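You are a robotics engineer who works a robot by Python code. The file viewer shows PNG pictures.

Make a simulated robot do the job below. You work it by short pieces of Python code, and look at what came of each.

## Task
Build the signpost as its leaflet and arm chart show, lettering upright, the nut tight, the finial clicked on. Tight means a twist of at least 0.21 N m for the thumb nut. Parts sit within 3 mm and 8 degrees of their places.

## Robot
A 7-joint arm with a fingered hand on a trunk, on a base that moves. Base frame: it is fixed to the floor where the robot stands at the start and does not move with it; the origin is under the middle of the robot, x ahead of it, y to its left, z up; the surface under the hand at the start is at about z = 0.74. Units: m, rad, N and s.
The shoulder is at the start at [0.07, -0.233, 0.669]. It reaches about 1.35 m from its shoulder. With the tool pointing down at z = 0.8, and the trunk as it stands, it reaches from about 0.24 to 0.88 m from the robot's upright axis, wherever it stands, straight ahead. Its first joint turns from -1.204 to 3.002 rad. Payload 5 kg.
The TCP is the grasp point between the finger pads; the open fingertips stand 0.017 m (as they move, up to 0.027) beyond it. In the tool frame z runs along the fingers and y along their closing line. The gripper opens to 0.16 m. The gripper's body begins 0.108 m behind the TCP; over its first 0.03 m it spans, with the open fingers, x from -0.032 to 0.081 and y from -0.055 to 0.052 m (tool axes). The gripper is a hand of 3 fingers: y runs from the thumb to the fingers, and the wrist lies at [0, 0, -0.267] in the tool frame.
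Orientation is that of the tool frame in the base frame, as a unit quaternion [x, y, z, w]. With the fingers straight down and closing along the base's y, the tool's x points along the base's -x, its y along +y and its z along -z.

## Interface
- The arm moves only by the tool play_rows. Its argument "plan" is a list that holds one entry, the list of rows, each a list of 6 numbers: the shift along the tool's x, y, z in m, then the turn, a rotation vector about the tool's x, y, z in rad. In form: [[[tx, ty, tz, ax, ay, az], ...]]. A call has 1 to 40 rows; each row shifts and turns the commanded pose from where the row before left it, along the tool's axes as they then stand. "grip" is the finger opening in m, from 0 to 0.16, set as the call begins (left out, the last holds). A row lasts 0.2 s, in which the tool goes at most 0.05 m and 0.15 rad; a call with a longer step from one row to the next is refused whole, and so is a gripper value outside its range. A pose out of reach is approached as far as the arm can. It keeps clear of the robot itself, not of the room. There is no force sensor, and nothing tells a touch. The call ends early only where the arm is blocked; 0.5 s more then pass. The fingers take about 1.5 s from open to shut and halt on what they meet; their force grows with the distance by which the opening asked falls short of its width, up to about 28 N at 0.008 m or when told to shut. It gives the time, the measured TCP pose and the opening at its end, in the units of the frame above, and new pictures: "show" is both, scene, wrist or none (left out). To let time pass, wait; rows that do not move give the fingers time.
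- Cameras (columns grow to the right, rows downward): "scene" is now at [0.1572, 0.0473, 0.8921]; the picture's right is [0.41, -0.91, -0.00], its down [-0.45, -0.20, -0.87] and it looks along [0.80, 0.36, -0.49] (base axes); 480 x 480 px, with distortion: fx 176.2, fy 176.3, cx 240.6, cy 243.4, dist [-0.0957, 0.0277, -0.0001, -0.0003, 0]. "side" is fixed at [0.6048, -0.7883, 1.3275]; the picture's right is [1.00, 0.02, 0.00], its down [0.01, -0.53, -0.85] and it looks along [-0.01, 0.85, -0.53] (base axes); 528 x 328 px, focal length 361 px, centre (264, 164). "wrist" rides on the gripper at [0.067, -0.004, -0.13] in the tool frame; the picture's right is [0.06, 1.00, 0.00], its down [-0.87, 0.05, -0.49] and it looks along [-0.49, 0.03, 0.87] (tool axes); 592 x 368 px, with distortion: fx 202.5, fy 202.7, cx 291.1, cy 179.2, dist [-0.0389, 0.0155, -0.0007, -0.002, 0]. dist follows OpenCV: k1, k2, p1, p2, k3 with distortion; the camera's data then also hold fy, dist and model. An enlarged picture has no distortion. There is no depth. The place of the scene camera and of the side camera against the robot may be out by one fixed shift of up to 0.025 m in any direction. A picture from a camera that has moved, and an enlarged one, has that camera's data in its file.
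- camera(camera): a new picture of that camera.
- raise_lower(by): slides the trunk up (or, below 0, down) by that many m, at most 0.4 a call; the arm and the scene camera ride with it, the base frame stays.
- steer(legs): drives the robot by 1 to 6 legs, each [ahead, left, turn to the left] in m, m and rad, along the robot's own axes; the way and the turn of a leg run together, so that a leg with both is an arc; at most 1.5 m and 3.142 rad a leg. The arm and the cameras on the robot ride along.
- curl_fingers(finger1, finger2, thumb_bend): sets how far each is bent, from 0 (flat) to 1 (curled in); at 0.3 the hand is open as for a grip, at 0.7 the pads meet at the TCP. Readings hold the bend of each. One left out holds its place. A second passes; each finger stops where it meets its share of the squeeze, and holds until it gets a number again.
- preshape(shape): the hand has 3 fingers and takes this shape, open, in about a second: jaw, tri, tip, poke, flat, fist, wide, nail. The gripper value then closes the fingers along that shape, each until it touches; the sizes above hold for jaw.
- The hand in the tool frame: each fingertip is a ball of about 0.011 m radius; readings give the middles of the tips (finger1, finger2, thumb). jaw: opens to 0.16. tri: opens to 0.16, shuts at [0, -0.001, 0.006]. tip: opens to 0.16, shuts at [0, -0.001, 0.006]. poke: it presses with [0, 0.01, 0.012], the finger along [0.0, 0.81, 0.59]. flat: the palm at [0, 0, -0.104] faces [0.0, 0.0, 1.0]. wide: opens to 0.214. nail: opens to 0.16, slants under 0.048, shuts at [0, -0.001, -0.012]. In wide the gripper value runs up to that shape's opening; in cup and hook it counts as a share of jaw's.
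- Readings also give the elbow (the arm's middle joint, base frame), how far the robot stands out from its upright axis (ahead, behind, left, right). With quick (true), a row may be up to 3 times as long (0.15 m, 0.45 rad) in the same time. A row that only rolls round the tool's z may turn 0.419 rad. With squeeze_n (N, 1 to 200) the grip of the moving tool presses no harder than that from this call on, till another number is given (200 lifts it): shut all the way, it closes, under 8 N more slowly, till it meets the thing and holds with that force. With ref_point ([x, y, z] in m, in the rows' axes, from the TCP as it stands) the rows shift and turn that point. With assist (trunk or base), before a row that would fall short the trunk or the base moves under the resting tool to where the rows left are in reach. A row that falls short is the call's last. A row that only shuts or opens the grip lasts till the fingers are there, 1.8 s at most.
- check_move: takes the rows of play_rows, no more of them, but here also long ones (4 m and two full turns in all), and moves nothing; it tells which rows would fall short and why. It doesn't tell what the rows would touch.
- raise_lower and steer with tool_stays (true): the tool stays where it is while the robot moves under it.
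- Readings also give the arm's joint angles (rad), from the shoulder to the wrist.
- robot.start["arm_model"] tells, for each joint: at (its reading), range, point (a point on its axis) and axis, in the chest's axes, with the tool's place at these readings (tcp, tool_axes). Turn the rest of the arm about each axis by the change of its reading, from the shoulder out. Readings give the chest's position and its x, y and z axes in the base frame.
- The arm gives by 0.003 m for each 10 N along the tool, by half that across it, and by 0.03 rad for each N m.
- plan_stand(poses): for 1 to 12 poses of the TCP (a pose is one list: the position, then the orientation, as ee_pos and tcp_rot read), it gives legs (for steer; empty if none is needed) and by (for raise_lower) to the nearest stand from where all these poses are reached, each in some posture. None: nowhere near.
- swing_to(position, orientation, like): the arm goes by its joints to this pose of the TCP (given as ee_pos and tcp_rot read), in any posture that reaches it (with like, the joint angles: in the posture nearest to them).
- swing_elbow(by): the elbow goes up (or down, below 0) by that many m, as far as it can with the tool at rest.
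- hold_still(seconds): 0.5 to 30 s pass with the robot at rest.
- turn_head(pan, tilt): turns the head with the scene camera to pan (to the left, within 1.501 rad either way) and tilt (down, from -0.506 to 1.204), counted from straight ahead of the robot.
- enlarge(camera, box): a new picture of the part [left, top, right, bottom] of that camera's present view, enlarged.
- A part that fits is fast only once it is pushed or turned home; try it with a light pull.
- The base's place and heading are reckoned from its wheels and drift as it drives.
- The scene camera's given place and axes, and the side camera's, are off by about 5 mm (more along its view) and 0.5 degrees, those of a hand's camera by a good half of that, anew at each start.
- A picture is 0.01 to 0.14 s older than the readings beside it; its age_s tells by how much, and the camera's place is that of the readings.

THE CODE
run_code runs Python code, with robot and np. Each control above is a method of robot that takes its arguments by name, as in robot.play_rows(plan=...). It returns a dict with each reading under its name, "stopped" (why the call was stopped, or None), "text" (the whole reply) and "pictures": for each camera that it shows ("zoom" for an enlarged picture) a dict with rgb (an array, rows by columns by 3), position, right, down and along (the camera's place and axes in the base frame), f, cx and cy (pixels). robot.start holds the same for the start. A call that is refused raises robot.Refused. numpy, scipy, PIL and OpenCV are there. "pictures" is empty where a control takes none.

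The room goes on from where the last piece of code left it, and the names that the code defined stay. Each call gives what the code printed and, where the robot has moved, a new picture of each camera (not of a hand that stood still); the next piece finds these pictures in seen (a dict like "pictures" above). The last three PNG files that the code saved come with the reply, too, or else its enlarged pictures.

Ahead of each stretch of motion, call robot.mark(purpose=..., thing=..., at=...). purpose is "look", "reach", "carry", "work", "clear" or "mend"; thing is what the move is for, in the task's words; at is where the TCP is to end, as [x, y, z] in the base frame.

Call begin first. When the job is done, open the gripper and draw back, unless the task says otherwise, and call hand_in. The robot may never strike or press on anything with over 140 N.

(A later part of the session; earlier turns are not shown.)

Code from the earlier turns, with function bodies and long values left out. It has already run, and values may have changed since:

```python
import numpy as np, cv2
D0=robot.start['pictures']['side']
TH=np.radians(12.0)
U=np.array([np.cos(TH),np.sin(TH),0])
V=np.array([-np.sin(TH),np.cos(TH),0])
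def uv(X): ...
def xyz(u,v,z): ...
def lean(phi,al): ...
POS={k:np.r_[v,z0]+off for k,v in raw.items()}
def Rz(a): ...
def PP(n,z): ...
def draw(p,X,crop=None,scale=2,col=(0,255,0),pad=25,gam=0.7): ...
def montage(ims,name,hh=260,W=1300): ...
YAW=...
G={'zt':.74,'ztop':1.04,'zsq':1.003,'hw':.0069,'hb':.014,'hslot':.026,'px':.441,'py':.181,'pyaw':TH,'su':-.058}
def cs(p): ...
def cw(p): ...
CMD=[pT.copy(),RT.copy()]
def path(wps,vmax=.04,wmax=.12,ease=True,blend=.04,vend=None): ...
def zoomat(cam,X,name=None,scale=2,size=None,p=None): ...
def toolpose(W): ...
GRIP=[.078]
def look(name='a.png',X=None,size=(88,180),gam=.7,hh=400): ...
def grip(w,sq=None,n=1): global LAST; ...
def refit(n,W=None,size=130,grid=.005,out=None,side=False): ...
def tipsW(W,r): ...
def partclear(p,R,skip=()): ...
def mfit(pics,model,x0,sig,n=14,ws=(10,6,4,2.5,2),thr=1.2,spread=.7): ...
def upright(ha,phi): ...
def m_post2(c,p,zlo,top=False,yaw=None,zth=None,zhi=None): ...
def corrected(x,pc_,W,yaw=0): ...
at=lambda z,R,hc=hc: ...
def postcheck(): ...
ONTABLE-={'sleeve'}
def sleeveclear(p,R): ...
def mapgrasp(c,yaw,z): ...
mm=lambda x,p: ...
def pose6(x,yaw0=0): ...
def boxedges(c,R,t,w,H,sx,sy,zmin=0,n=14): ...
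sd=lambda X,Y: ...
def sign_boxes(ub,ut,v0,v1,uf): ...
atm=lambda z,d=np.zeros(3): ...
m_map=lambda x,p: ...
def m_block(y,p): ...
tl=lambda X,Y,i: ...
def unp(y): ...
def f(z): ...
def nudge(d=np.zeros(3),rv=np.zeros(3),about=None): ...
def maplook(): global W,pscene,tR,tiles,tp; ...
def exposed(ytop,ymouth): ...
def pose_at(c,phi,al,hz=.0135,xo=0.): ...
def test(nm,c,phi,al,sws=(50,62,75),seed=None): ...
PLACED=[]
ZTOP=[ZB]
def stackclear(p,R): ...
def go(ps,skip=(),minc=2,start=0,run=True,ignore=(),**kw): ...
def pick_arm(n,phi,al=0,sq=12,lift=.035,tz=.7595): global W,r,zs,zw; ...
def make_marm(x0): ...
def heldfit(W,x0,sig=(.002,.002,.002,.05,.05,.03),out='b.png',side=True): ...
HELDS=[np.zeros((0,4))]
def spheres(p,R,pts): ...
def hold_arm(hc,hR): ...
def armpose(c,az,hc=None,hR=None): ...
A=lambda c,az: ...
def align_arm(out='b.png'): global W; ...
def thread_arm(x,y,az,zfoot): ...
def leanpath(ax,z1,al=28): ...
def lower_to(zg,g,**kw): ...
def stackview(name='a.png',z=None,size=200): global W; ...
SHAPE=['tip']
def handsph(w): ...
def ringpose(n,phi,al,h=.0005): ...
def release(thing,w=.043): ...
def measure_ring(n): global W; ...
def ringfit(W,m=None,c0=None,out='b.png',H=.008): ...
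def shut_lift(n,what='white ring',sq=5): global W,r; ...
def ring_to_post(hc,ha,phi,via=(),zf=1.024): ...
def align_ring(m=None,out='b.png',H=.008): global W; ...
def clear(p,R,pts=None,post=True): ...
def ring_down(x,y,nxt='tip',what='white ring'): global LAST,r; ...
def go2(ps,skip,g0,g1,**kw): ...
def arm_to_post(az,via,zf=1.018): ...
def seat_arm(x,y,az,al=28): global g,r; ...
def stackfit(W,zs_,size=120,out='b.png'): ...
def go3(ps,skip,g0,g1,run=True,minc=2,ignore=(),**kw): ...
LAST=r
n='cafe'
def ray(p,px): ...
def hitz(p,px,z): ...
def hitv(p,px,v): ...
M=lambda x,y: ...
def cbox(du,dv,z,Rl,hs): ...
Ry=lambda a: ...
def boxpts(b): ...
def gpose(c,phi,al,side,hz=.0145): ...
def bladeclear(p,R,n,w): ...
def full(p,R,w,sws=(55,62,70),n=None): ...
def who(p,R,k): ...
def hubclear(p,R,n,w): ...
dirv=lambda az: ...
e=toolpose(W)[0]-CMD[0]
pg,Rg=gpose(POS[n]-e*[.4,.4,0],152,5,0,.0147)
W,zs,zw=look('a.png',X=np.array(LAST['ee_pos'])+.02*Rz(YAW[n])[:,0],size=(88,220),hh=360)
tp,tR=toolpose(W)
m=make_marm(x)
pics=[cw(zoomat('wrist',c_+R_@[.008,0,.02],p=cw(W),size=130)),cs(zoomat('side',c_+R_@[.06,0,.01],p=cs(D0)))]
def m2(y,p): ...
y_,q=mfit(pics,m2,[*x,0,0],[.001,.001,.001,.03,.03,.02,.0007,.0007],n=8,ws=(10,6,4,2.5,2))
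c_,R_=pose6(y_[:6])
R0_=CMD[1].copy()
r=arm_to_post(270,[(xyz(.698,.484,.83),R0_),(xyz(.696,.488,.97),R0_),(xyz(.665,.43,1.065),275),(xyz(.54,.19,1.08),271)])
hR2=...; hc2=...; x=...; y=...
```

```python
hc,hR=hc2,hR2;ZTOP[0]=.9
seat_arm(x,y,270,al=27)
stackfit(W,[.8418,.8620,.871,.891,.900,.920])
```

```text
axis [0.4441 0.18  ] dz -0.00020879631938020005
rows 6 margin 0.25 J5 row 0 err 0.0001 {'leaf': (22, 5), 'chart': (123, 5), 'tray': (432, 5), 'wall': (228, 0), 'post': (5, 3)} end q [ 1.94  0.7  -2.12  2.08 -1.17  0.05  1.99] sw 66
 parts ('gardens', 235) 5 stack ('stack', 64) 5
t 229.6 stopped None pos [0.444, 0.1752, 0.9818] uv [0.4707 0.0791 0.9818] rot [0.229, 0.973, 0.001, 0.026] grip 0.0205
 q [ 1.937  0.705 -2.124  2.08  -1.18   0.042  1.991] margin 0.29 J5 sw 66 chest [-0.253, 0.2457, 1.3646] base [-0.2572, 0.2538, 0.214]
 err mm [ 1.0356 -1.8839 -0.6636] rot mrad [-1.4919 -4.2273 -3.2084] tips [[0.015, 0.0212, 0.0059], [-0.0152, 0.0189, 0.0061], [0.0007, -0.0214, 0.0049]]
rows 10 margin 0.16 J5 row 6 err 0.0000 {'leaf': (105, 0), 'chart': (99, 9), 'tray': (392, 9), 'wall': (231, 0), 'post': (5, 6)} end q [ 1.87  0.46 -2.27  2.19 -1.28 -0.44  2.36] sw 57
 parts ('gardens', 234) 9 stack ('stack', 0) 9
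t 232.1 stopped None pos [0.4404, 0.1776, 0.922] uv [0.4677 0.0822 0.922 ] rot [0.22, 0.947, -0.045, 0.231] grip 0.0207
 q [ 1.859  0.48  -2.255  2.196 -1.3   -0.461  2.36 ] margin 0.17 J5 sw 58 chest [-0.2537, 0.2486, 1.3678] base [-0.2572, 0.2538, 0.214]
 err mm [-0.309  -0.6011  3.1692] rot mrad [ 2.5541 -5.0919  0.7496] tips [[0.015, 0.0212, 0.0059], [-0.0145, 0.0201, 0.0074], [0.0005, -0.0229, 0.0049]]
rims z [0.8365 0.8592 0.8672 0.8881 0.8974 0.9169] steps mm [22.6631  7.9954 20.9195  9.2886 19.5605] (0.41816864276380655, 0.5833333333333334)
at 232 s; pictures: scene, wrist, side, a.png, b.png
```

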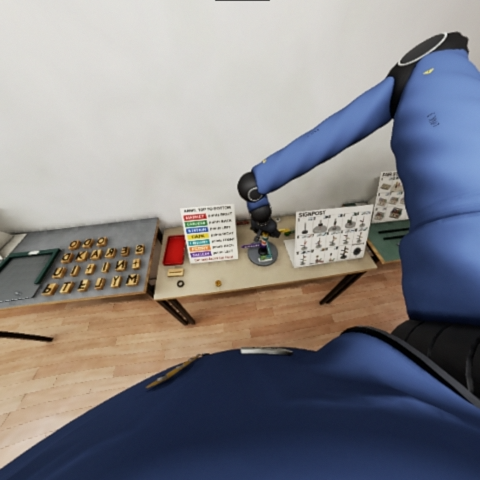

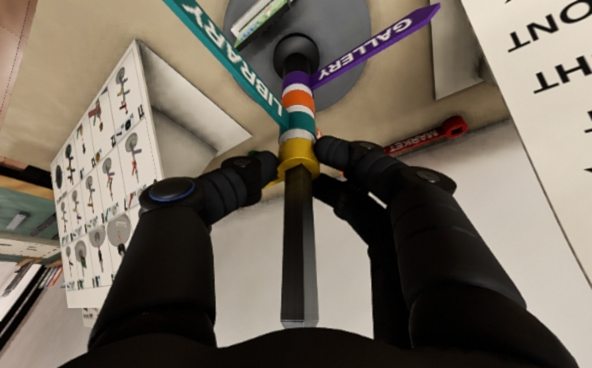

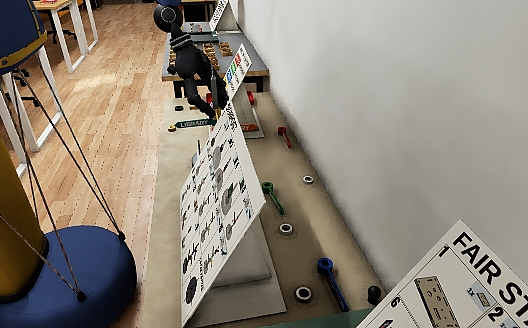

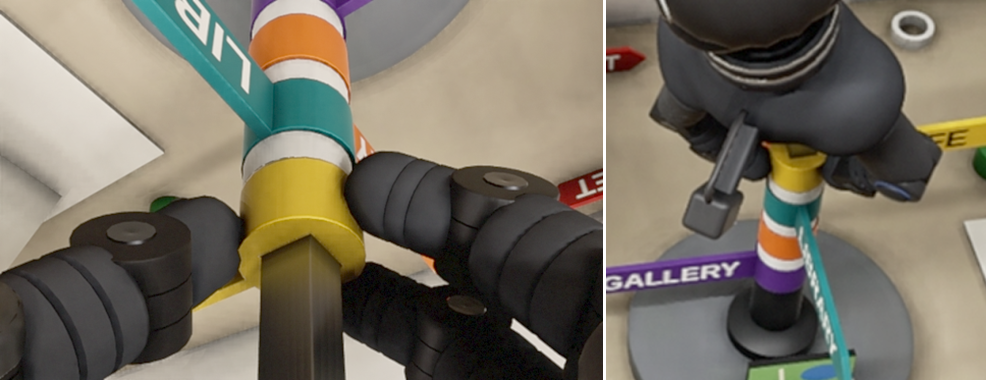

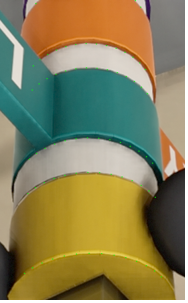

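```python
PLACED.append((.900,270));ZTOP[0]=.920;HELDS[0]=np.zeros((0,4))
SHAPE[0]='nail'
for g_ in(.04,.1,.16):
    GRIP[0]=g_;print(g_,stackclear(*CMD),{k:int(v*1000) for k,v in clear(*CMD).items()})
pg,Rg=ringpose('ringD',180,4,.001);full(pg,Rg,.039,sws=(60,))
ps=path([(xyz(.468,.086,.985),lean(148,16)),(xyz(.53,.075,1.04),lean(160,6)),(xyz(.66,0,.99),lean(175,4)),(xyz(.70,-.065,.87),Rg),(pg+[0,0,.045],Rg)],vmax=.04,wmax=.14,blend=.025)
go3(ps,['ringD'],.16,.039,run=False)
SHAPE[0]='tip';GRIP[0]=.02
```

```text
0.04 ('stack', 9) {'leaf': 93, 'chart': 88, 'tray': 384, 'wall': 238, 'post': 8}
0.1 ('arm270@0.90', 32) {'leaf': 79, 'chart': 60, 'tray': 364, 'wall': 219, 'post': 20}
0.16 ('arm270@0.90', 51) {'leaf': 72, 'chart': 33, 'tray': 343, 'wall': 201, 'post': 20}
wall 6 tray 501 table 0.4  | sw60 m0.42(J3) J7 0.67 l64 c224
rows 15 margin 0.19 J5 row 0 err 0.0000 {'leaf': (72, 5), 'chart': (95, 0), 'tray': (393, 0), 'wall': (5, 14), 'post': (8, 2)} end q [ 1.59  0.62 -2.16  1.25 -0.97  0.14  0.7 ] sw 60
  {'leaf': (54, 4), 'chart': (37, 0), 'tray': (347, 0), 'wall': (5, 14), 'post': (18, 3), 'part': (100, 14, 'gardens'), 'stack': (43, 0, 'arm270@0.90')}
NOT RUN 5
at 232 s; pictures: none, as the robot has not moved
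```

```python
pg,Rg=ringpose('ringD',180,5.5,.0015)
ps=path([(xyz(.468,.086,.985),lean(148,16)),(xyz(.53,.075,1.04),lean(160,7)),(xyz(.66,0,.99),lean(175,5.5)),(xyz(.70,-.065,.87),Rg),(pg+[0,0,.045]-.002*U,Rg)],vmax=.04,wmax=.14,blend=.025)
robot.mark(purpose='clear',thing='CAFE arm',at=[float(v) for v in ps[3][0]])
r=robot.preshape(shape='nail');LAST=r;SHAPE[0]='nail';GRIP[0]=.16
robot.mark(purpose='reach',thing='white ring',at=[float(v) for v in pg])
r=go3(ps,['ringD'],.16,.039,squeeze_n=5);assert r
e=measure_ring('ringD');print(uv(POS['ringD']))
W,zs,zw=look('a.png',X=POS['ringD']+[0,0,.09],size=(130,260))
```

```text
rows 15 margin 0.19 J5 row 0 err 0.0000 {'leaf': (71, 5), 'chart': (95, 0), 'tray': (393, 0), 'wall': (11, 14), 'post': (8, 2)} end q [ 1.59  0.64 -2.16  1.29 -0.95  0.11  0.71] sw 61
  {'leaf': (54, 4), 'chart': (37, 0), 'tray': (347, 0), 'wall': (11, 14), 'post': (17, 3), 'part': (98, 14, 'gardens'), 'stack': (43, 0, 'arm270@0.90')}
t 236.6 stopped None pos [0.7122, 0.0712, 0.7886] uv [ 0.7114 -0.0784  0.7886] rot [-0.103, 0.994, 0.005, 0.047] grip 0.0394
 q [ 1.607  0.641 -2.157  1.299 -0.956  0.105  0.712] margin 0.41 J3 sw 61 chest [-0.2514, 0.2474, 1.3665] base [-0.2572, 0.2538, 0.214]
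 err mm [ 0.3305 -2.8403  2.569 ] rot mrad [-0.0512  1.4909 -2.9207] tips [[0.0147, 0.0304, -0.0123], [-0.0154, 0.0298, -0.0128], [0.0002, -0.031, -0.0127]]
ringD [0.7134 0.0774 0.0147 0.0104] d mm [-0.2  1.9] (0.1431904531641633, 1.0)
toolerr [-0.1912 -1.2122  2.8493]
[ 0.7139 -0.0727  0.7395]
at 237 s; pictures: scene, wrist, side, a.png
```

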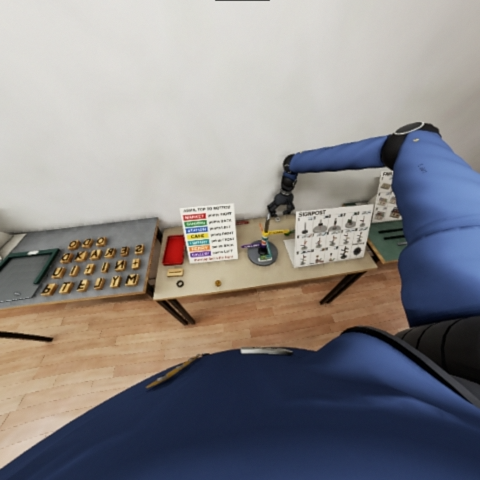

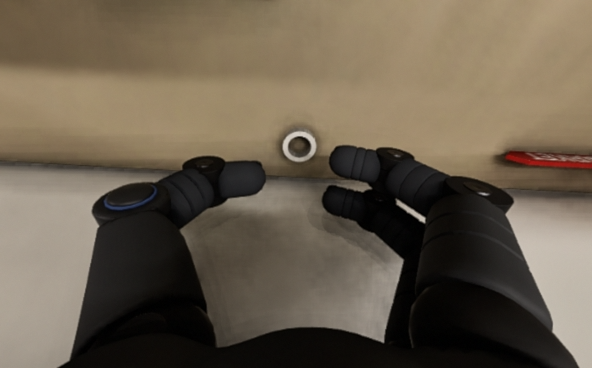

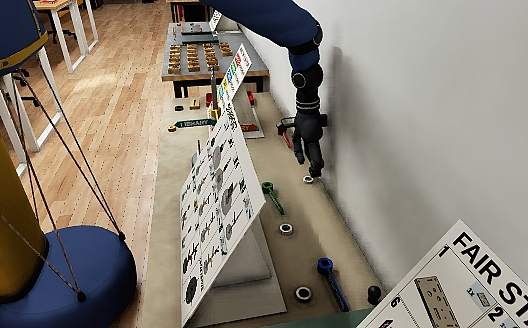

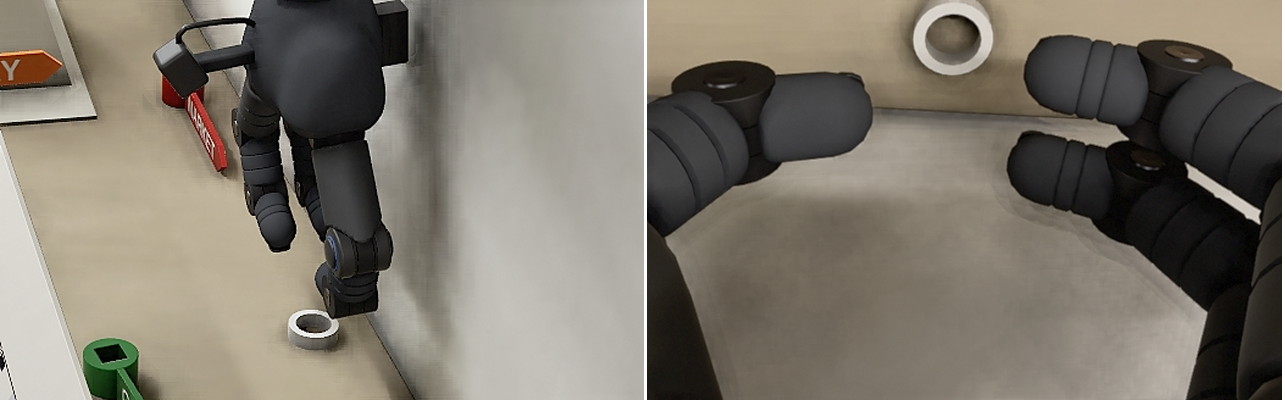

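```python
pg,Rg=ringpose('ringD',180,5.5,.0003);pg=pg-e*[.4,.4,0]
r=go(path([(pg,Rg)],vmax=.02,vend=.005),['ringD']);assert r
shut_lift('ringD'); x,hc,ha=ringfit(W)
```

```text
rows 5 margin 0.40 J3 row 4 err 0.0000 {'leaf': (61, 4), 'chart': (221, 4), 'tray': (498, 4), 'wall': (8, 4), 'post': (188, 4)} end q [ 1.53  0.61 -2.16  1.24 -0.9   0.1   0.7 ] sw 60
 parts ('gardens', 95) 1 stack ('arm0@0.84', 119) 0
t 238.0 stopped None pos [0.7129, 0.0751, 0.7412] uv [ 0.7129 -0.0748  0.7412] rot [-0.103, 0.994, 0.005, 0.047] grip 0.0393
 q [ 1.567  0.613 -2.187  1.257 -0.902  0.108  0.716] margin 0.38 J3 sw 59 chest [-0.2528, 0.2471, 1.3563] base [-0.2572, 0.2538, 0.214]
 err mm [-0.789  -1.7698  1.369 ] rot mrad [-0.0512  1.4909 -2.9207] tips [[0.0147, 0.0304, -0.0123], [-0.0154, 0.0298, -0.0128], [0.0002, -0.031, -0.0127]]
grip 0.0177 t 239.5 bend [0.71, 0.72, 0.55] tips [[0.0144, 0.0186, -0.0114], [-0.0155, 0.0183, -0.0124], [0.0001, -0.023, -0.0137]] err [-0.689  -1.4698  1.069 ]
t 241.1 stopped None pos [0.7139, 0.0748, 0.7731] uv [ 0.7139 -0.0753  0.7731] rot [-0.103, 0.994, 0.004, 0.048] grip 0.0168
 q [ 1.606  0.628 -2.171  1.292 -0.942  0.108  0.721] margin 0.39 J3 sw 60 chest [-0.2527, 0.2471, 1.3562] base [-0.2572, 0.2538, 0.214]
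 err mm [ 0.211  -2.0698  1.269 ] rot mrad [-1.8283 -0.7036 -3.026 ] tips [[0.0151, 0.0185, -0.0107], [-0.0148, 0.0177, -0.0109], [0.0, -0.0225, -0.0127]]
ring [0.7113 0.0748 0.7737] tilt [-1.8197  1.4026] (0.8358337514614425, 0.5666666666666667) foot in tool [ 0.0011  0.0001 -0.0019] axis [-0.1254  0.0238 -0.9918]
at 241 s; pictures: scene, wrist, side, b.png
```

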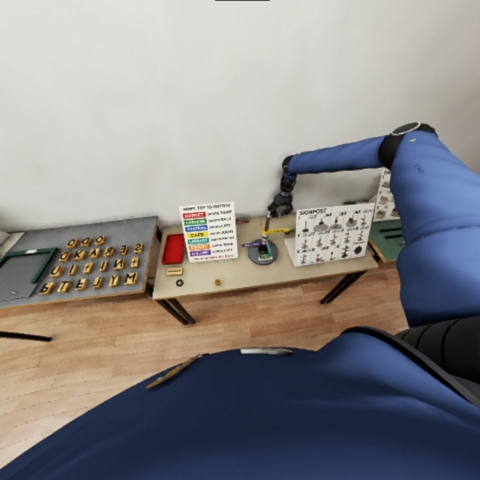

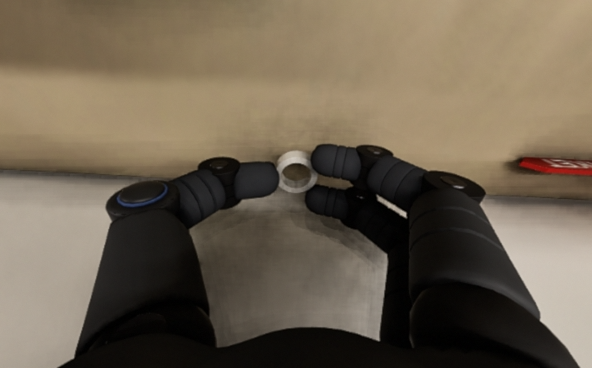

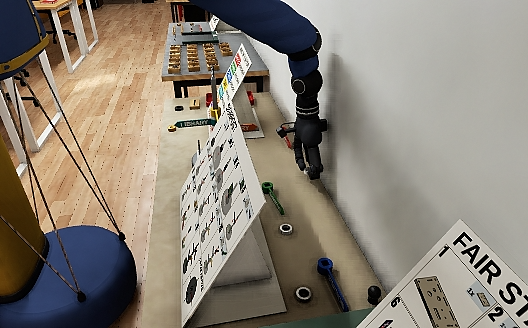

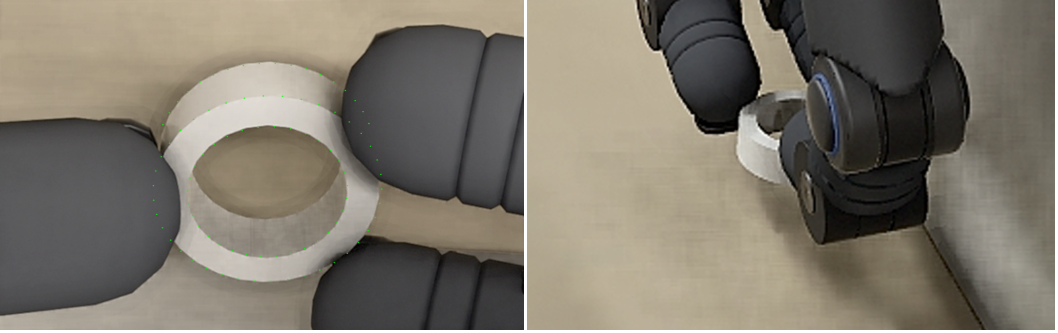

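```python
hc=np.array([0.,.0001,.0005]);ha=np.array([-.105,.012,-.994]);ha/=np.linalg.norm(ha)
via=[(xyz(.69,-.055,.89),lean(175,5.5)),(xyz(.56,.04,1.068),lean(152,6))]
r=ring_to_post(hc,ha,142,via)
if r: x,y=align_ring()
```

```text
near tip [0. 0. 0. 0. 0. 0.]
rows 20 margin 0.19 J5 row 11 err 0.0001 {'leaf': (72, 7), 'chart': (134, 18), 'tray': (455, 18), 'wall': (12, 0), 'post': (5, 17)} end q [ 2.01  0.69 -2.1   2.12 -1.23  0.06  2.03] sw 67
 parts ('gardens', 97) 0 stack ('stack', 104) 18
t 245.3 stopped None pos [0.4422, 0.1779, 1.0244] uv [0.4695 0.0821 1.0244] rot [0.224, 0.973, -0.006, 0.053] grip 0.0167
 q [ 1.993  0.696 -2.089  2.121 -1.244  0.047  2.028] margin 0.22 J5 sw 67 chest [-0.2526, 0.2472, 1.3635] base [-0.2572, 0.2538, 0.214]
 err mm [-2.0064 -1.4277 -0.096 ] rot mrad [-0.2967 -0.7623  0.6017] tips [[0.014, 0.0175, -0.0112], [-0.016, 0.0166, -0.0108], [0.0004, -0.0222, -0.0128]]
ring [0.442  0.1774 1.0257] tilt [0.3151 1.1842] (0.846572340407236, 0.6) foot in tool [ 0.0008 -0.0001 -0.0014] tip [0.4453 0.1767 1.0446] (0.12694899300019166, 0.9375) 
 ring-tip mm [-3.3743  0.7007] toolerr [-1.2972 -2.215  -0.1342]
at 245 s; pictures: scene, wrist, side, b.png
```

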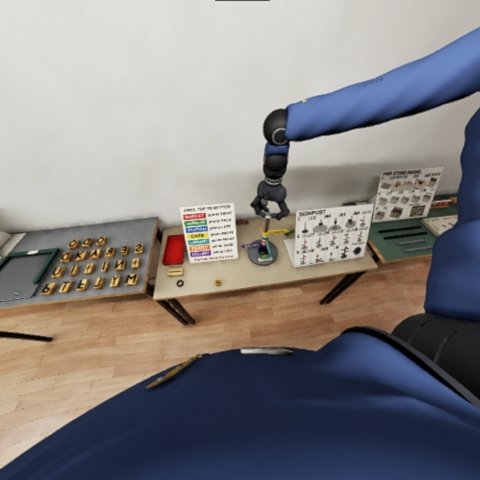

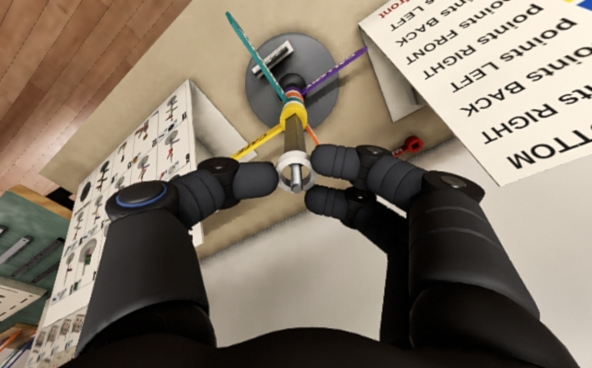

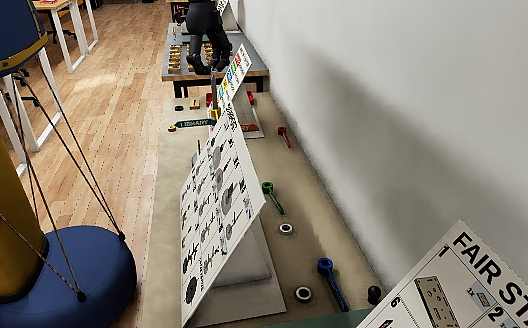

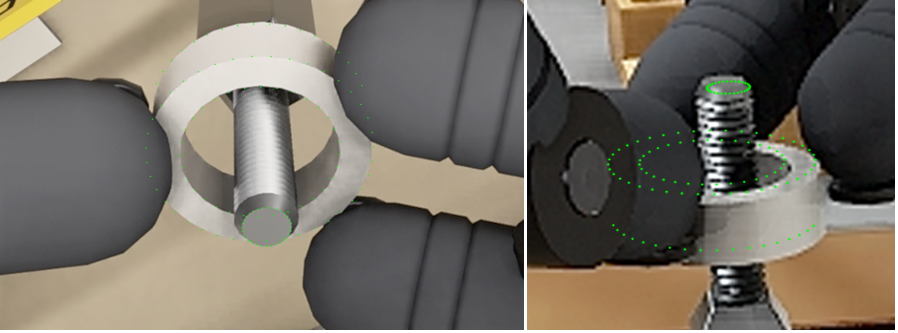

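```python
x[:2]+=[.0014,-.0012]
ring_down(x,y);ZTOP[0]=.929; stackview()
n='station';GRIP[0]=.043
for phi,al in((125,0),(130,0),(135,0),(139,0)):
    p,R=gpose(POS[n],phi,al,0);print(phi,al,'closed blade %.1f'%bladeclear(p,R,n,.0215),partclear(p,R,[n]),end=' ');full(p,R,.043,sws=(55,62,70),n=n)
for phi in(303,310,317):
    for z,al in((1.03,0),(.935,0)):
        p,R=gpose(PP('post',z),phi,al,0);print(phi,z,stackclear(p,R),end=' ');full(p,R,.03)
GRIP[0]=.16
```

```text
rows 7 margin 0.23 J5 row 0 err 0.0001 {'leaf': (94, 6), 'chart': (107, 6), 'tray': (415, 6), 'wall': (224, 0), 'post': (0, 3)} end q [ 1.88  0.68 -2.13  2.08 -1.18 -0.06  2.01] sw 66
 parts ('gardens', 267) 6 stack ('stack', 30) 6
t 247.0 stopped None pos [0.4454, 0.1794, 0.9518] uv [0.473  0.0829 0.9518] rot [0.224, 0.973, -0.006, 0.053] grip 0.0167
 q [ 1.897  0.677 -2.136  2.086 -1.178 -0.054  2.011] margin 0.29 J5 sw 66 chest [-0.253, 0.2465, 1.3609] base [-0.2572, 0.2538, 0.214]
 err mm [-0.3916  0.2376  1.8   ] rot mrad [-0.2967 -0.7623  0.6017] tips [[0.0148, 0.0177, -0.0117], [-0.0153, 0.0169, -0.0129], [0.0004, -0.0222, -0.0128]]
125 0 closed blade 6.7 ('ringB', 22) wall 39 tray 829 table 3.0 blade 15.7 part ('station', 8)  | sw55 m0.36(J3) J7 1.18 l37 c531 | sw62 m0.39(J5) J7 1.11 l37 c531 | sw70 m0.30(J5) J7 1.03 l37 c531
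130 0 closed blade 5.5 ('ringB', 21) wall 40 tray 834 table 3.0 blade 13.9 part ('station', 7)  | sw55 m0.36(J3) J7 1.10 l41 c536 | sw62 m0.39(J5) J7 1.02 l41 c536 | sw70 m0.30(J5) J7 0.94 l41 c536
135 0 closed blade 4.1 ('ringB', 21) wall 42 tray 838 table 3.0 blade 11.9 part ('station', 7)  | sw55 m0.36(J3) J7 1.01 l40 c541 | sw62 m0.39(J5) J7 0.93 l40 c541 | sw70 m0.30(J5) J7 0.85 l40 c541
139 0 closed blade 2.8 ('ringB', 22) wall 44 tray 836 table 3.0 blade 10.2 part ('station', 7)  | sw55 m0.36(J3) J7 0.94 l37 c543 | sw62 m0.39(J5) J7 0.86 l37 c546 | sw70 m0.30(J5) J7 0.78 l37 c546
303 1.03 ('stack', 105) wall 211 tray 478 table 293.5  | sw55 m0.22(J3) J7 -0.80 l119 c142 | sw62 m0.34(J5) J7 -0.83 l119 c142 | sw70 m0.20(J5) J7 -0.85 l119 c142
303 0.935 ('stack', 16) wall 211 tray 430 table 198.5  | sw55 m0.22(J3) J7 -0.82 l99 c102 | sw62 m0.35(J3) J7 -0.85 l99 c102 | sw70 m0.25(J5) J7 -0.87 l99 c102
310 1.03 ('stack', 105) wall 206 tray 475 table 293.5  | sw55 m0.23(J3) J7 -0.92 l117 c141 | sw62 m0.34(J5) J7 -0.95 l117 c141 | sw70 m0.20(J5) J7 -0.97 l117 c141
310 0.935 ('stack', 16) wall 206 tray 428 table 198.5  | sw55 m0.22(J3) J7 -0.94 l95 c99 | sw62 m0.35(J3) J7 -0.97 l95 c99 | sw70 m0.25(J5) J7 -1.00 l95 c99
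317 1.03 ('stack', 105) wall 199 tray 473 table 293.5  | sw55 m0.23(J3) J7 -1.05 l115 c141 | sw62 m0.34(J5) J7 -1.07 l115 c141 | sw70 m0.20(J5) J7 -1.10 l115 c141
317 0.935 ('stack', 16) wall 199 tray 425 table 198.5  | sw55 m0.22(J3) J7 -1.06 l92 c98 | sw62 m0.35(J3) J7 -1.09 l92 c98 | sw70 m0.25(J5) J7 -1.12 l92 c98
at 248 s; pictures: scene, wrist, side, a.png
```

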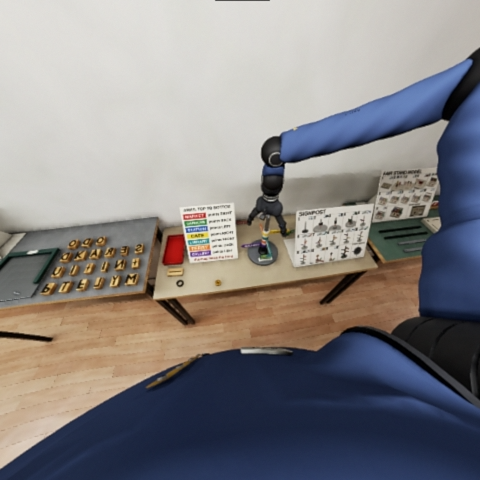

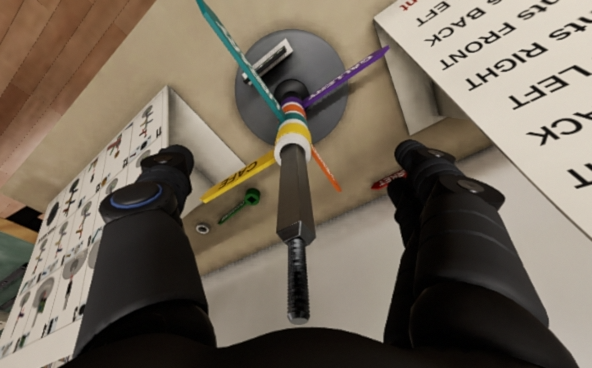

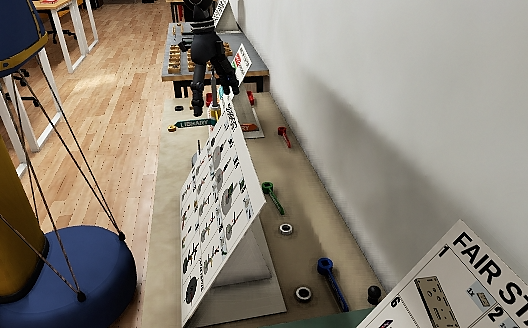

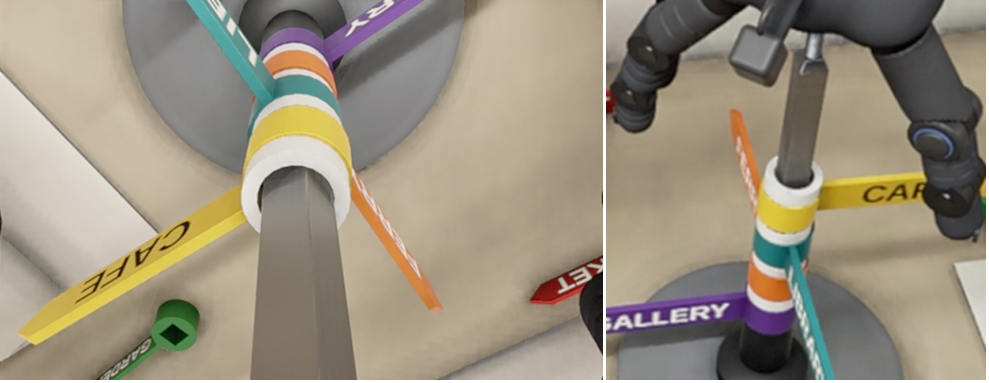

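```python
pg,Rg=pose_at(POS[n],132,0,.0145)
robot.mark(purpose='reach',thing='STATION arm',at=[float(v) for v in pg])
ps=path([(xyz(.50,.08,1.02),lean(142,4)),(xyz(.60,.02,1.04),lean(140,2)),(xyz(.648,-.25,.94),lean(135,0)),(pg+[0,0,.075],Rg),(pg+[0,0,.04],Rg)],vmax=.045,wmax=.14,blend=.03,vend=.014)
r=go3(ps,[n],.16,.043,minc=5,squeeze_n=12)
if r:
    W,zs,zw=look('a.png',X=POS[n]+[0,0,.02],size=(88,200));refit(n,W,size=130,grid=.004,out='b.png')
```

```text
rows 18 margin 0.21 J5 row 4 err 0.0000 {'leaf': (42, 16), 'chart': (104, 0), 'tray': (418, 0), 'wall': (41, 17), 'post': (9, 0)} end q [ 1.6   0.87 -2.23  1.01 -1.03  0.34  1.07] sw 56
  {'leaf': (42, 16), 'chart': (56, 0), 'tray': (375, 0), 'wall': (41, 12), 'post': (15, 0), 'part': (45, 17, 'ringB'), 'stack': (39, 0, 'arm270@0.90')}
t 252.6 stopped None pos [0.7149, -0.2572, 0.8017] uv [ 0.6458 -0.4002  0.8017] rot [0.308, 0.952, 0.0, 0.001] grip 0.0441
 q [ 1.557  0.887 -2.117  0.997 -1.079  0.276  1.023] margin 0.39 J5 sw 61 chest [-0.2522, 0.2443, 1.3713] base [-0.2572, 0.2538, 0.214]
 err mm [-1.8955 -1.118   2.169 ] rot mrad [-0.6177 -1.901   2.5161] tips [[0.0152, 0.0312, 0.0061], [-0.0151, 0.0316, 0.0064], [-0.0004, -0.0332, 0.0046]]
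station [ 0.7191 -0.2538 -1.3276  0.0157  0.0075] d mm [1.1 0.6] (0.25083552133879494, 0.782608695652174)
at 253 s; pictures: scene, wrist, side, a.png, b.png
```

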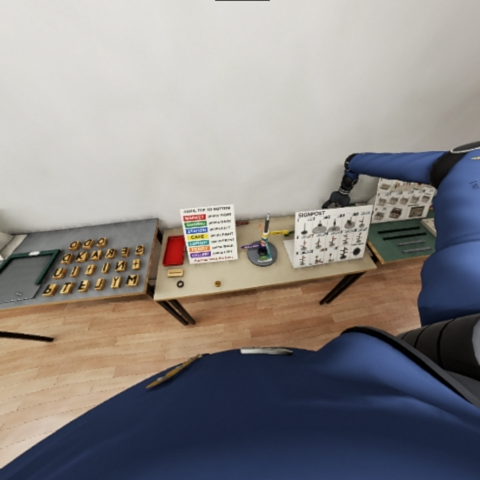

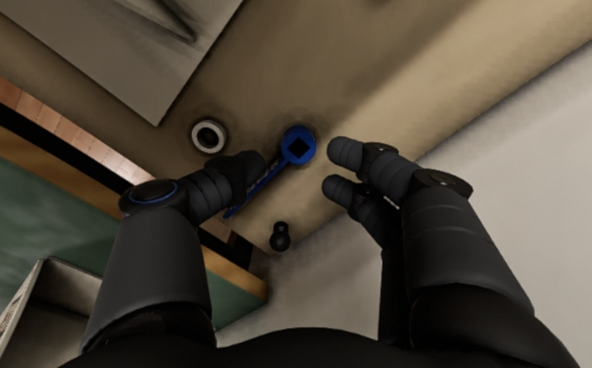

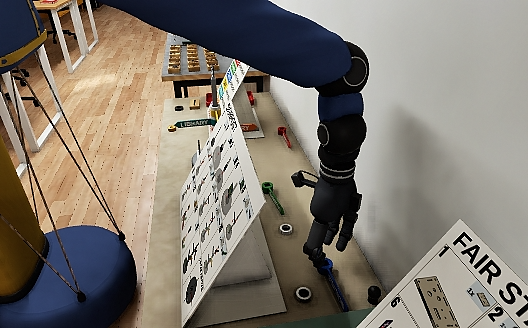

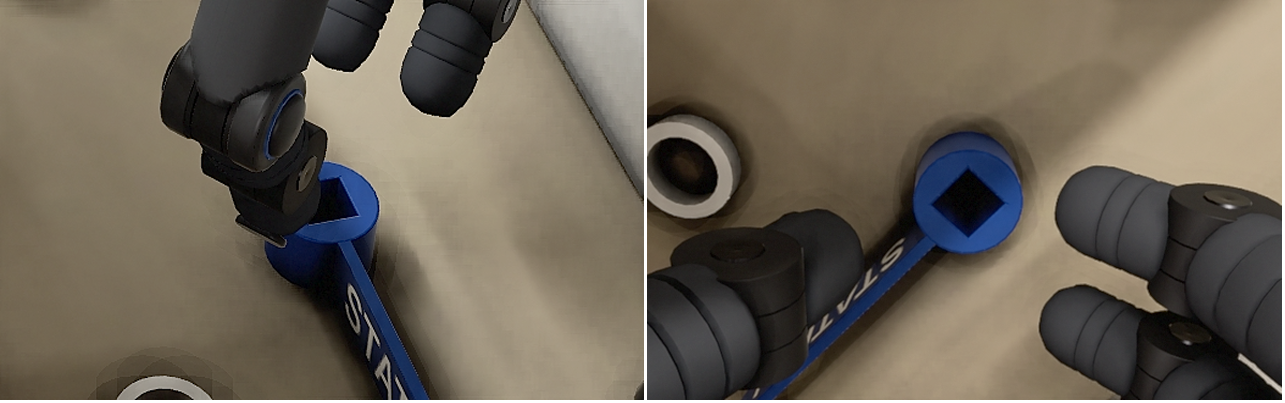

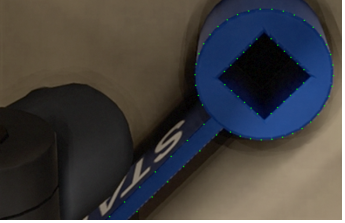

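```python
W=robot.camera(camera='wrist')['pictures']['wrist'];WST=W
FINP=[cw(zoomat('wrist',POS['finial']+[0,0,.018],p=cw(W),size=100)),cs(zoomat('side',POS['finial']+[0,0,.018],p=cs(D0)))]
LEAFP=cw(zoomat('wrist',xyz(.55,-.42,.74),p=cw(W),size=260))
xb,qb=refit('ringB',W,size=100,grid=.004);POS['ringB'][:2]=xb[:2]
pick_arm(n,132,0)
tp,tR=toolpose(W); x,hc,hR=heldfit(W,[*(tp+tR@[0,.002,.0205]),0,0,YAW[n]])
montage([(255*(p['rgb']/255.)**.6).astype(np.uint8) for p in FINP+[LEAFP]],'c.png',hh=370,W=1900)
```

```text
ringB [ 0.669  -0.3225  0.0148  0.0105] d mm [ 0.7 -1.3] (0.15538997060247298, 0.9880952380952381)
station [ 0.7191 -0.2539 -1.3277  0.0157  0.0075] d mm [1.1 0.6] (0.23888375065808, 0.7934782608695652)
toolerr [-0.2823 -0.623   3.1166]
rows 4 margin 0.40 J5 row 0 err 0.0001 {'leaf': (42, 0), 'chart': (536, 0), 'tray': (835, 3), 'wall': (39, 3), 'post': (408, 3)} end q [ 1.48  0.85 -2.12  0.93 -1.03  0.3   1.02] sw 58
 parts ('ringB', 23) 3 stack ('arm270@0.90', 304) 1
t 253.7 stopped None pos [0.7166, -0.2566, 0.7612] uv [ 0.6476 -0.4     0.7612] rot [0.308, 0.952, 0.0, 0.001] grip 0.0441
 q [ 1.489  0.857 -2.103  0.935 -1.038  0.286  1.014] margin 0.43 J5 sw 59 chest [-0.252, 0.2445, 1.3714] base [-0.2572, 0.2538, 0.214]
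 err mm [-1.4433 -1.3809  1.7   ] rot mrad [-0.6177 -1.901   2.5161] tips [[0.0152, 0.0312, 0.0061], [-0.0151, 0.0316, 0.0064], [-0.0004, -0.0332, 0.0046]]
grip 0.0242 t 255.2 bend [0.63, 0.67, 0.63] tips [[0.015, 0.024, 0.0058], [-0.0154, 0.0175, 0.006], [-0.0003, -0.0259, 0.005]] err [-1.1433 -1.2809  2.    ]
t 256.3 stopped None pos [0.7172, -0.2556, 0.7935] uv [ 0.6484 -0.3991  0.7935] rot [0.307, 0.952, 0.001, 0.002] grip 0.0214
 q [ 1.553  0.88  -2.126  0.99  -1.068  0.283  1.026] margin 0.40 J5 sw 60 chest [-0.2522, 0.2445, 1.3684] base [-0.2572, 0.2538, 0.214]
 err mm [-0.8433 -0.3809 -1.    ] rot mrad [ 0.6659 -4.421   4.4184] tips [[0.014, 0.0237, 0.0058], [-0.0153, 0.0148, 0.0063], [0.0007, -0.0236, 0.0041]]
arm [ 0.7162 -0.2517  0.7708] tilt [ 1.3062 -3.4657] yaw -88.75619512364729 (0.704447770854038, 0.3875) foot in tool [0.0019 0.0029 0.0244] axis [ 0.0329 -0.0521 -0.9981]
at 256 s; pictures: scene, wrist, side, a.png, b.png, c.png
```

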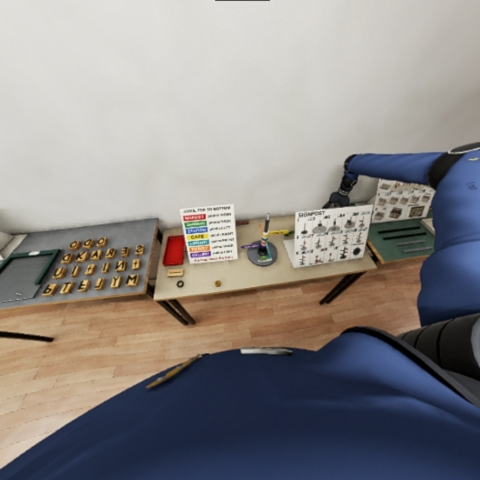

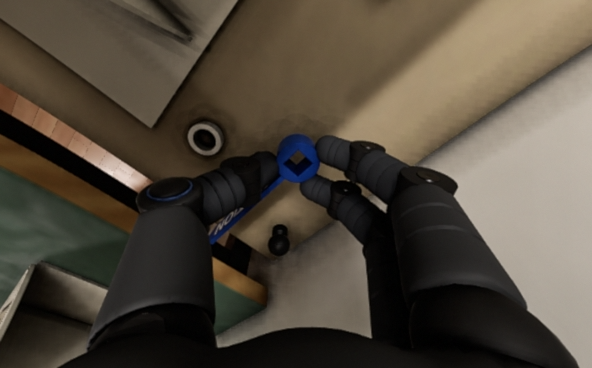

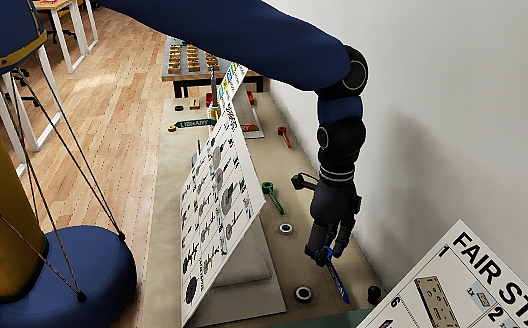

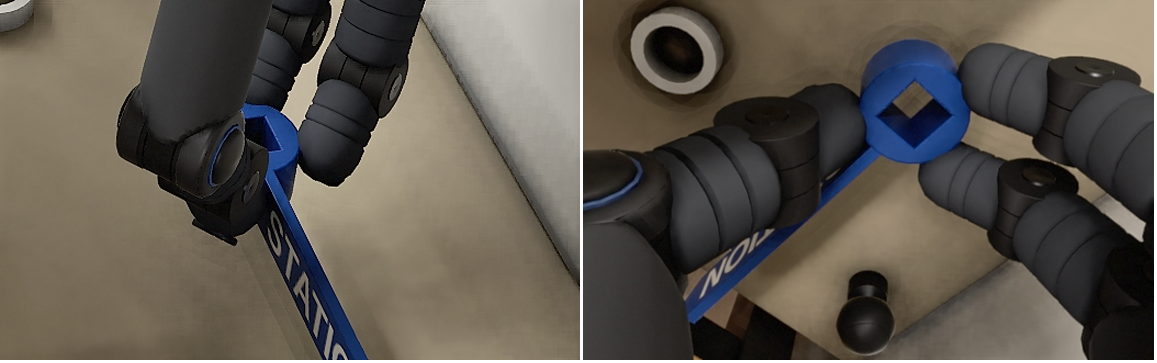

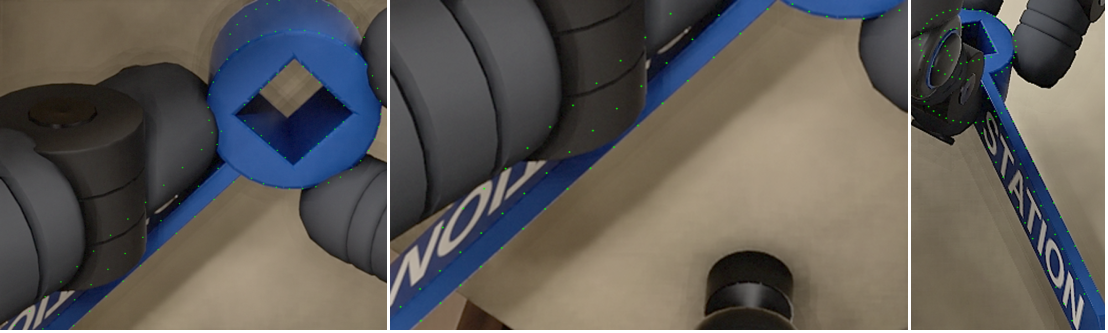

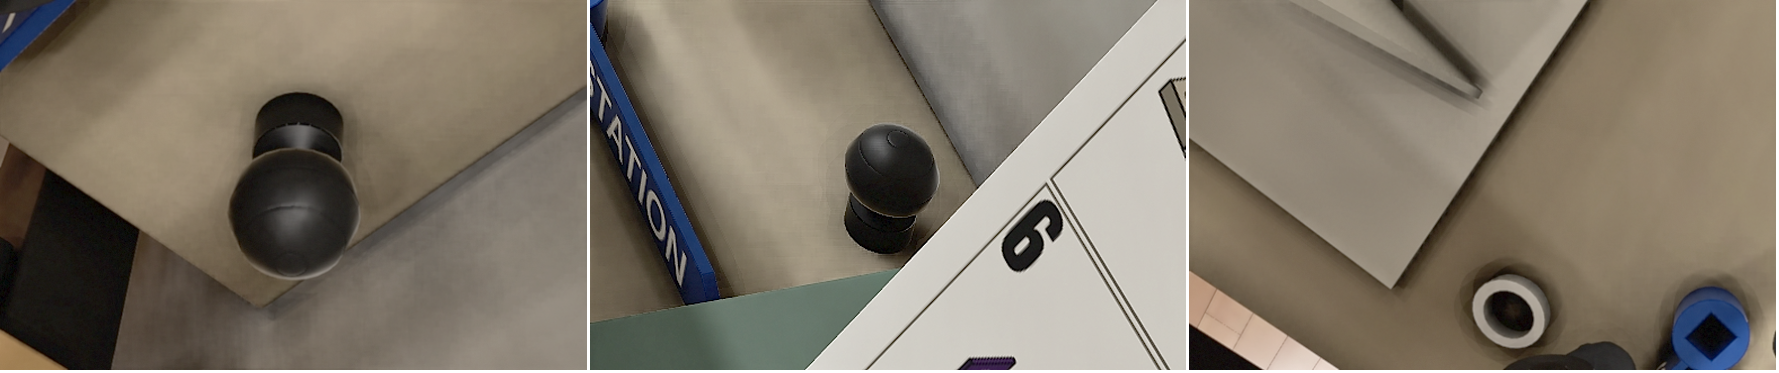

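```python
c_,R_=pose6(x);m=make_marm(x)
pics=[cw(zoomat('wrist',c_+R_@[.004,0,.02],p=cw(W),size=100)),cs(zoomat('side',c_+R_@[.03,0,.01],p=cs(D0))),cw(zoomat('wrist',c_+R_@[.07,0,.02],p=cw(W),size=130))]
for p in pics: p['rgb']=(255*(p['rgb']/255.)**.6).astype(np.uint8)
y_,q=mfit(pics,m2,[*x,0,0],[.0015,.0015,.002,.03,.03,.02,.0007,.0007],n=8,ws=(10,6,4,2.5,2))
c_,R_=pose6(y_[:6]);print(y_[:3],np.degrees(y_[3:5]),np.degrees(y_[5]-TH),y_[6:]*1000,q,tR.T@(c_-tp),tR.T@R_[:,2])
T_=tipsW(W,LAST);L_=(T_-c_)@R_;print('tips in hub frame: r',np.hypot(L_[:,0],L_[:,1])*1000,'h',L_[:,2]*1000,'az',np.degrees(np.arctan2(L_[:,1],L_[:,0])))
montage([draw(p,m2(y_,p)[0],True,pad=40,gam=1) for p in pics[:2]],'b.png',hh=560,W=1700)
```

```text
[ 0.7151 -0.2519  0.7721] [ 0.0229 -1.7947] -88.95405191902898 [0.0542 0.1173] (0.764076404283676, 0.4111111111111111) [0.0027 0.002  0.0232] [ 0.0223 -0.017  -0.9996]
tips in hub frame: r [24.5153 22.5344 25.4285] h [17.2586 16.2553 19.4627] az [157.5727  76.5212 -43.3454]
at 256 s; pictures: b.png
```

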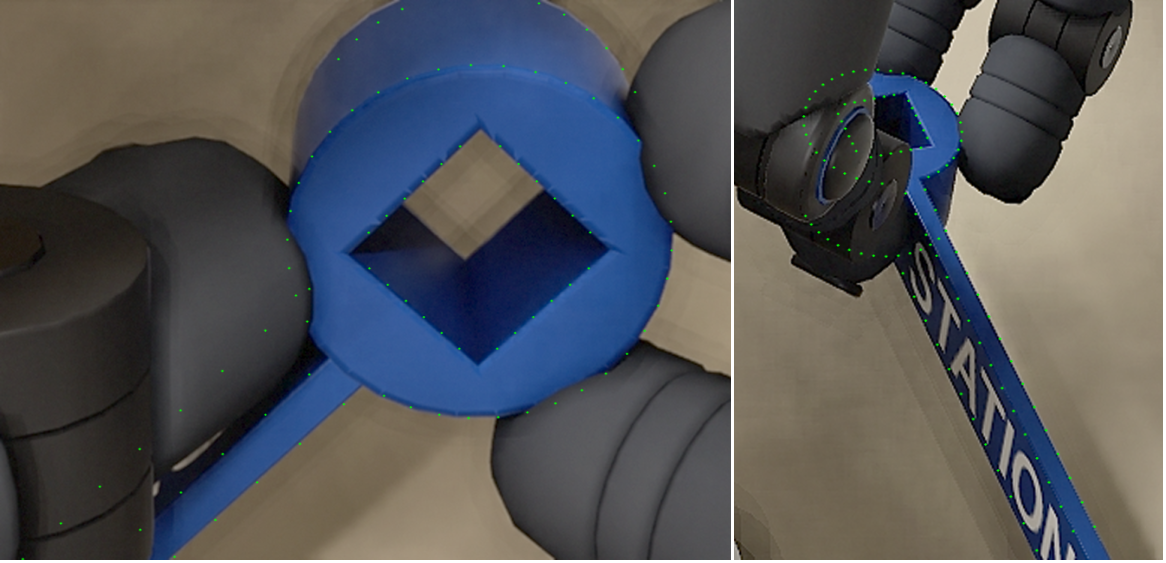

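```python
hc,hR=tR.T@(c_-tp),tR.T@R_
r=arm_to_post(90,[(xyz(.645,-.37,.87),272),(xyz(.62,-.27,1.03),300),(xyz(.565,-.13,1.085),355),(xyz(.51,.0,1.085),55)])
if r: x,y,b,hc2,hR2=align_arm()
```

```text
near tip [0. 0. 0. 0. 0. 0.]
rows 34 margin 0.01 J5 row 14 err 0.0001 {'leaf': (46, 0), 'chart': (113, 32), 'tray': (392, 32), 'wall': (42, 0), 'post': (9, 31)} end q [ 1.92  0.73 -1.97  2.07 -1.31  0.12 -0.97] sw 73
 parts ('finial', 47) 0 stack ('stack', 90) 32
t 263.3 stopped None pos [0.4431, 0.1824, 1.043] uv [0.4713 0.0863 1.043 ] rot [0.947, -0.321, 0.014, -0.007] grip 0.019
 q [ 2.063  0.688 -2.166  2.089 -1.155  0.162 -0.946] margin 0.31 J5 sw 64 chest [-0.2532, 0.2472, 1.3691] base [-0.2572, 0.2538, 0.214]
 err mm [ 0.3789 -0.2568  1.8546] rot mrad [ 4.4018 -2.9574 -6.1419] tips [[0.015, 0.0221, 0.0058], [-0.0153, 0.013, 0.006], [-0.0002, -0.0232, 0.0046]]
arm foot [0.4465 0.1779 1.0191] tilt [-1.5027 -3.124 ] yaw 90.32391074308087 (0.98512111050565, 0.275) 
 tip [0.4435 0.1779 1.0453] (0.12588906291778265, 1.0) shank [0.4439 0.1779] 13.575247976058648 (0.43618721841048824, 0.5625) 
 hub-tip mm [2.3853 0.247 ] hub-shank [2.0465 0.2482] toolerr [ 0.7437 -1.3232  1.0023] [ 3.6374 -0.2136 -7.1592] ee err [ 0.3789 -0.2568  1.8546]
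at 263 s; pictures: scene, wrist, side, b.png
```

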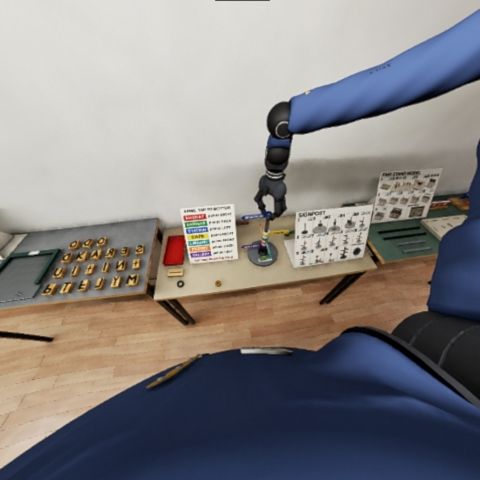

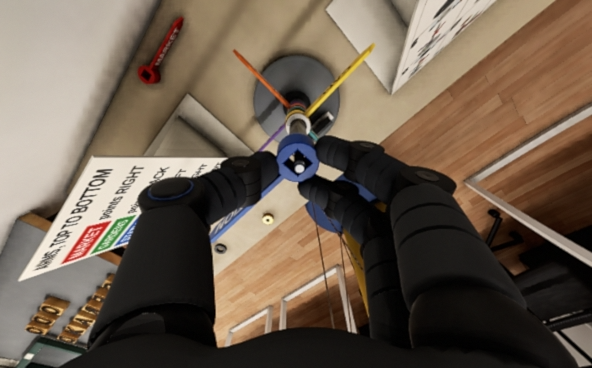

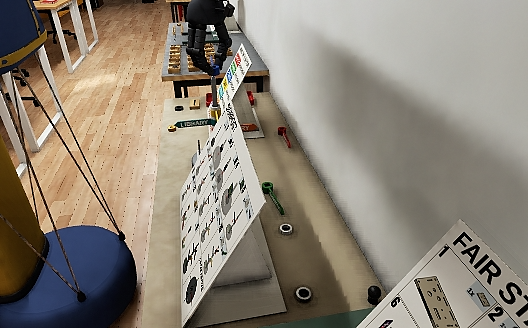

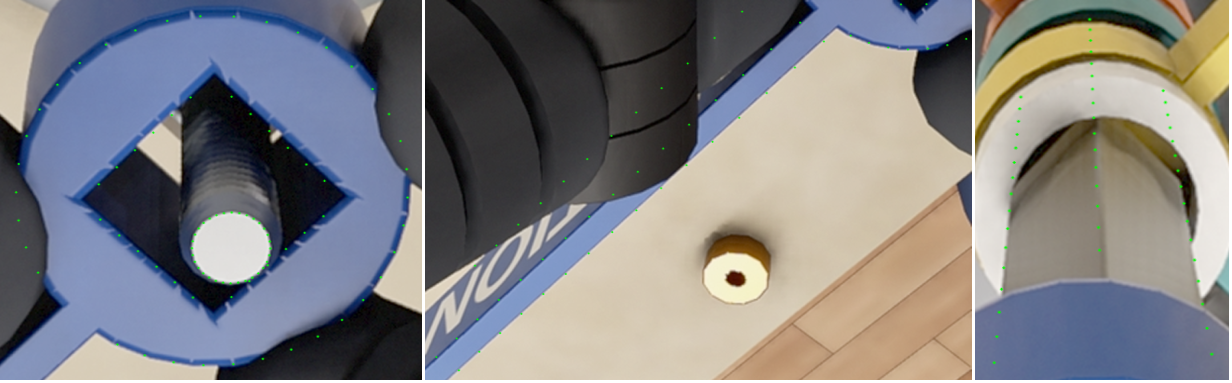

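```python
c_,R_=pose6(x);m=make_marm(x);tp,tR=toolpose(W)
pics=[cw(zoomat('wrist',c_+R_@[.0,0,.018],p=cw(W),size=100)),cs(zoomat('side',c_+R_@[.0,0,.01],p=cs(D0))),cw(zoomat('wrist',c_+R_@[.07,0,.02],p=cw(W),size=130))]
y_,q=mfit(pics,m2,[*x,0,0],[.001,.001,.0015,.03,.03,.02,.0007,.0007],n=8,ws=(10,6,4,2.5,2))
c_,R_=pose6(y_[:6]);print(y_[:3],np.degrees(y_[3:5]),np.degrees(y_[5]-G['pyaw']),y_[6:]*1000,q,tR.T@(c_-tp),tR.T@R_[:,2])
sc=zoomat('scene',c_+R_@[.05,0,.0])
montage([draw(p,m2(y_,p)[0],True,pad=40,gam=.6) for p in pics[:2]]+[draw(sc,m(y_[:6],sc)[0],True,pad=40)],'b.png',hh=420,W=1900)
```

```text
[0.4467 0.178  1.0198] [ 0.0694 -2.3872] 89.76491863082794 [ 1.0533 -1.3165] (0.5771356652366058, 0.48055555555555557) [0.0041 0.0011 0.0224] [-0.012   0.0064 -0.9999]
at 263 s; pictures: b.png
```

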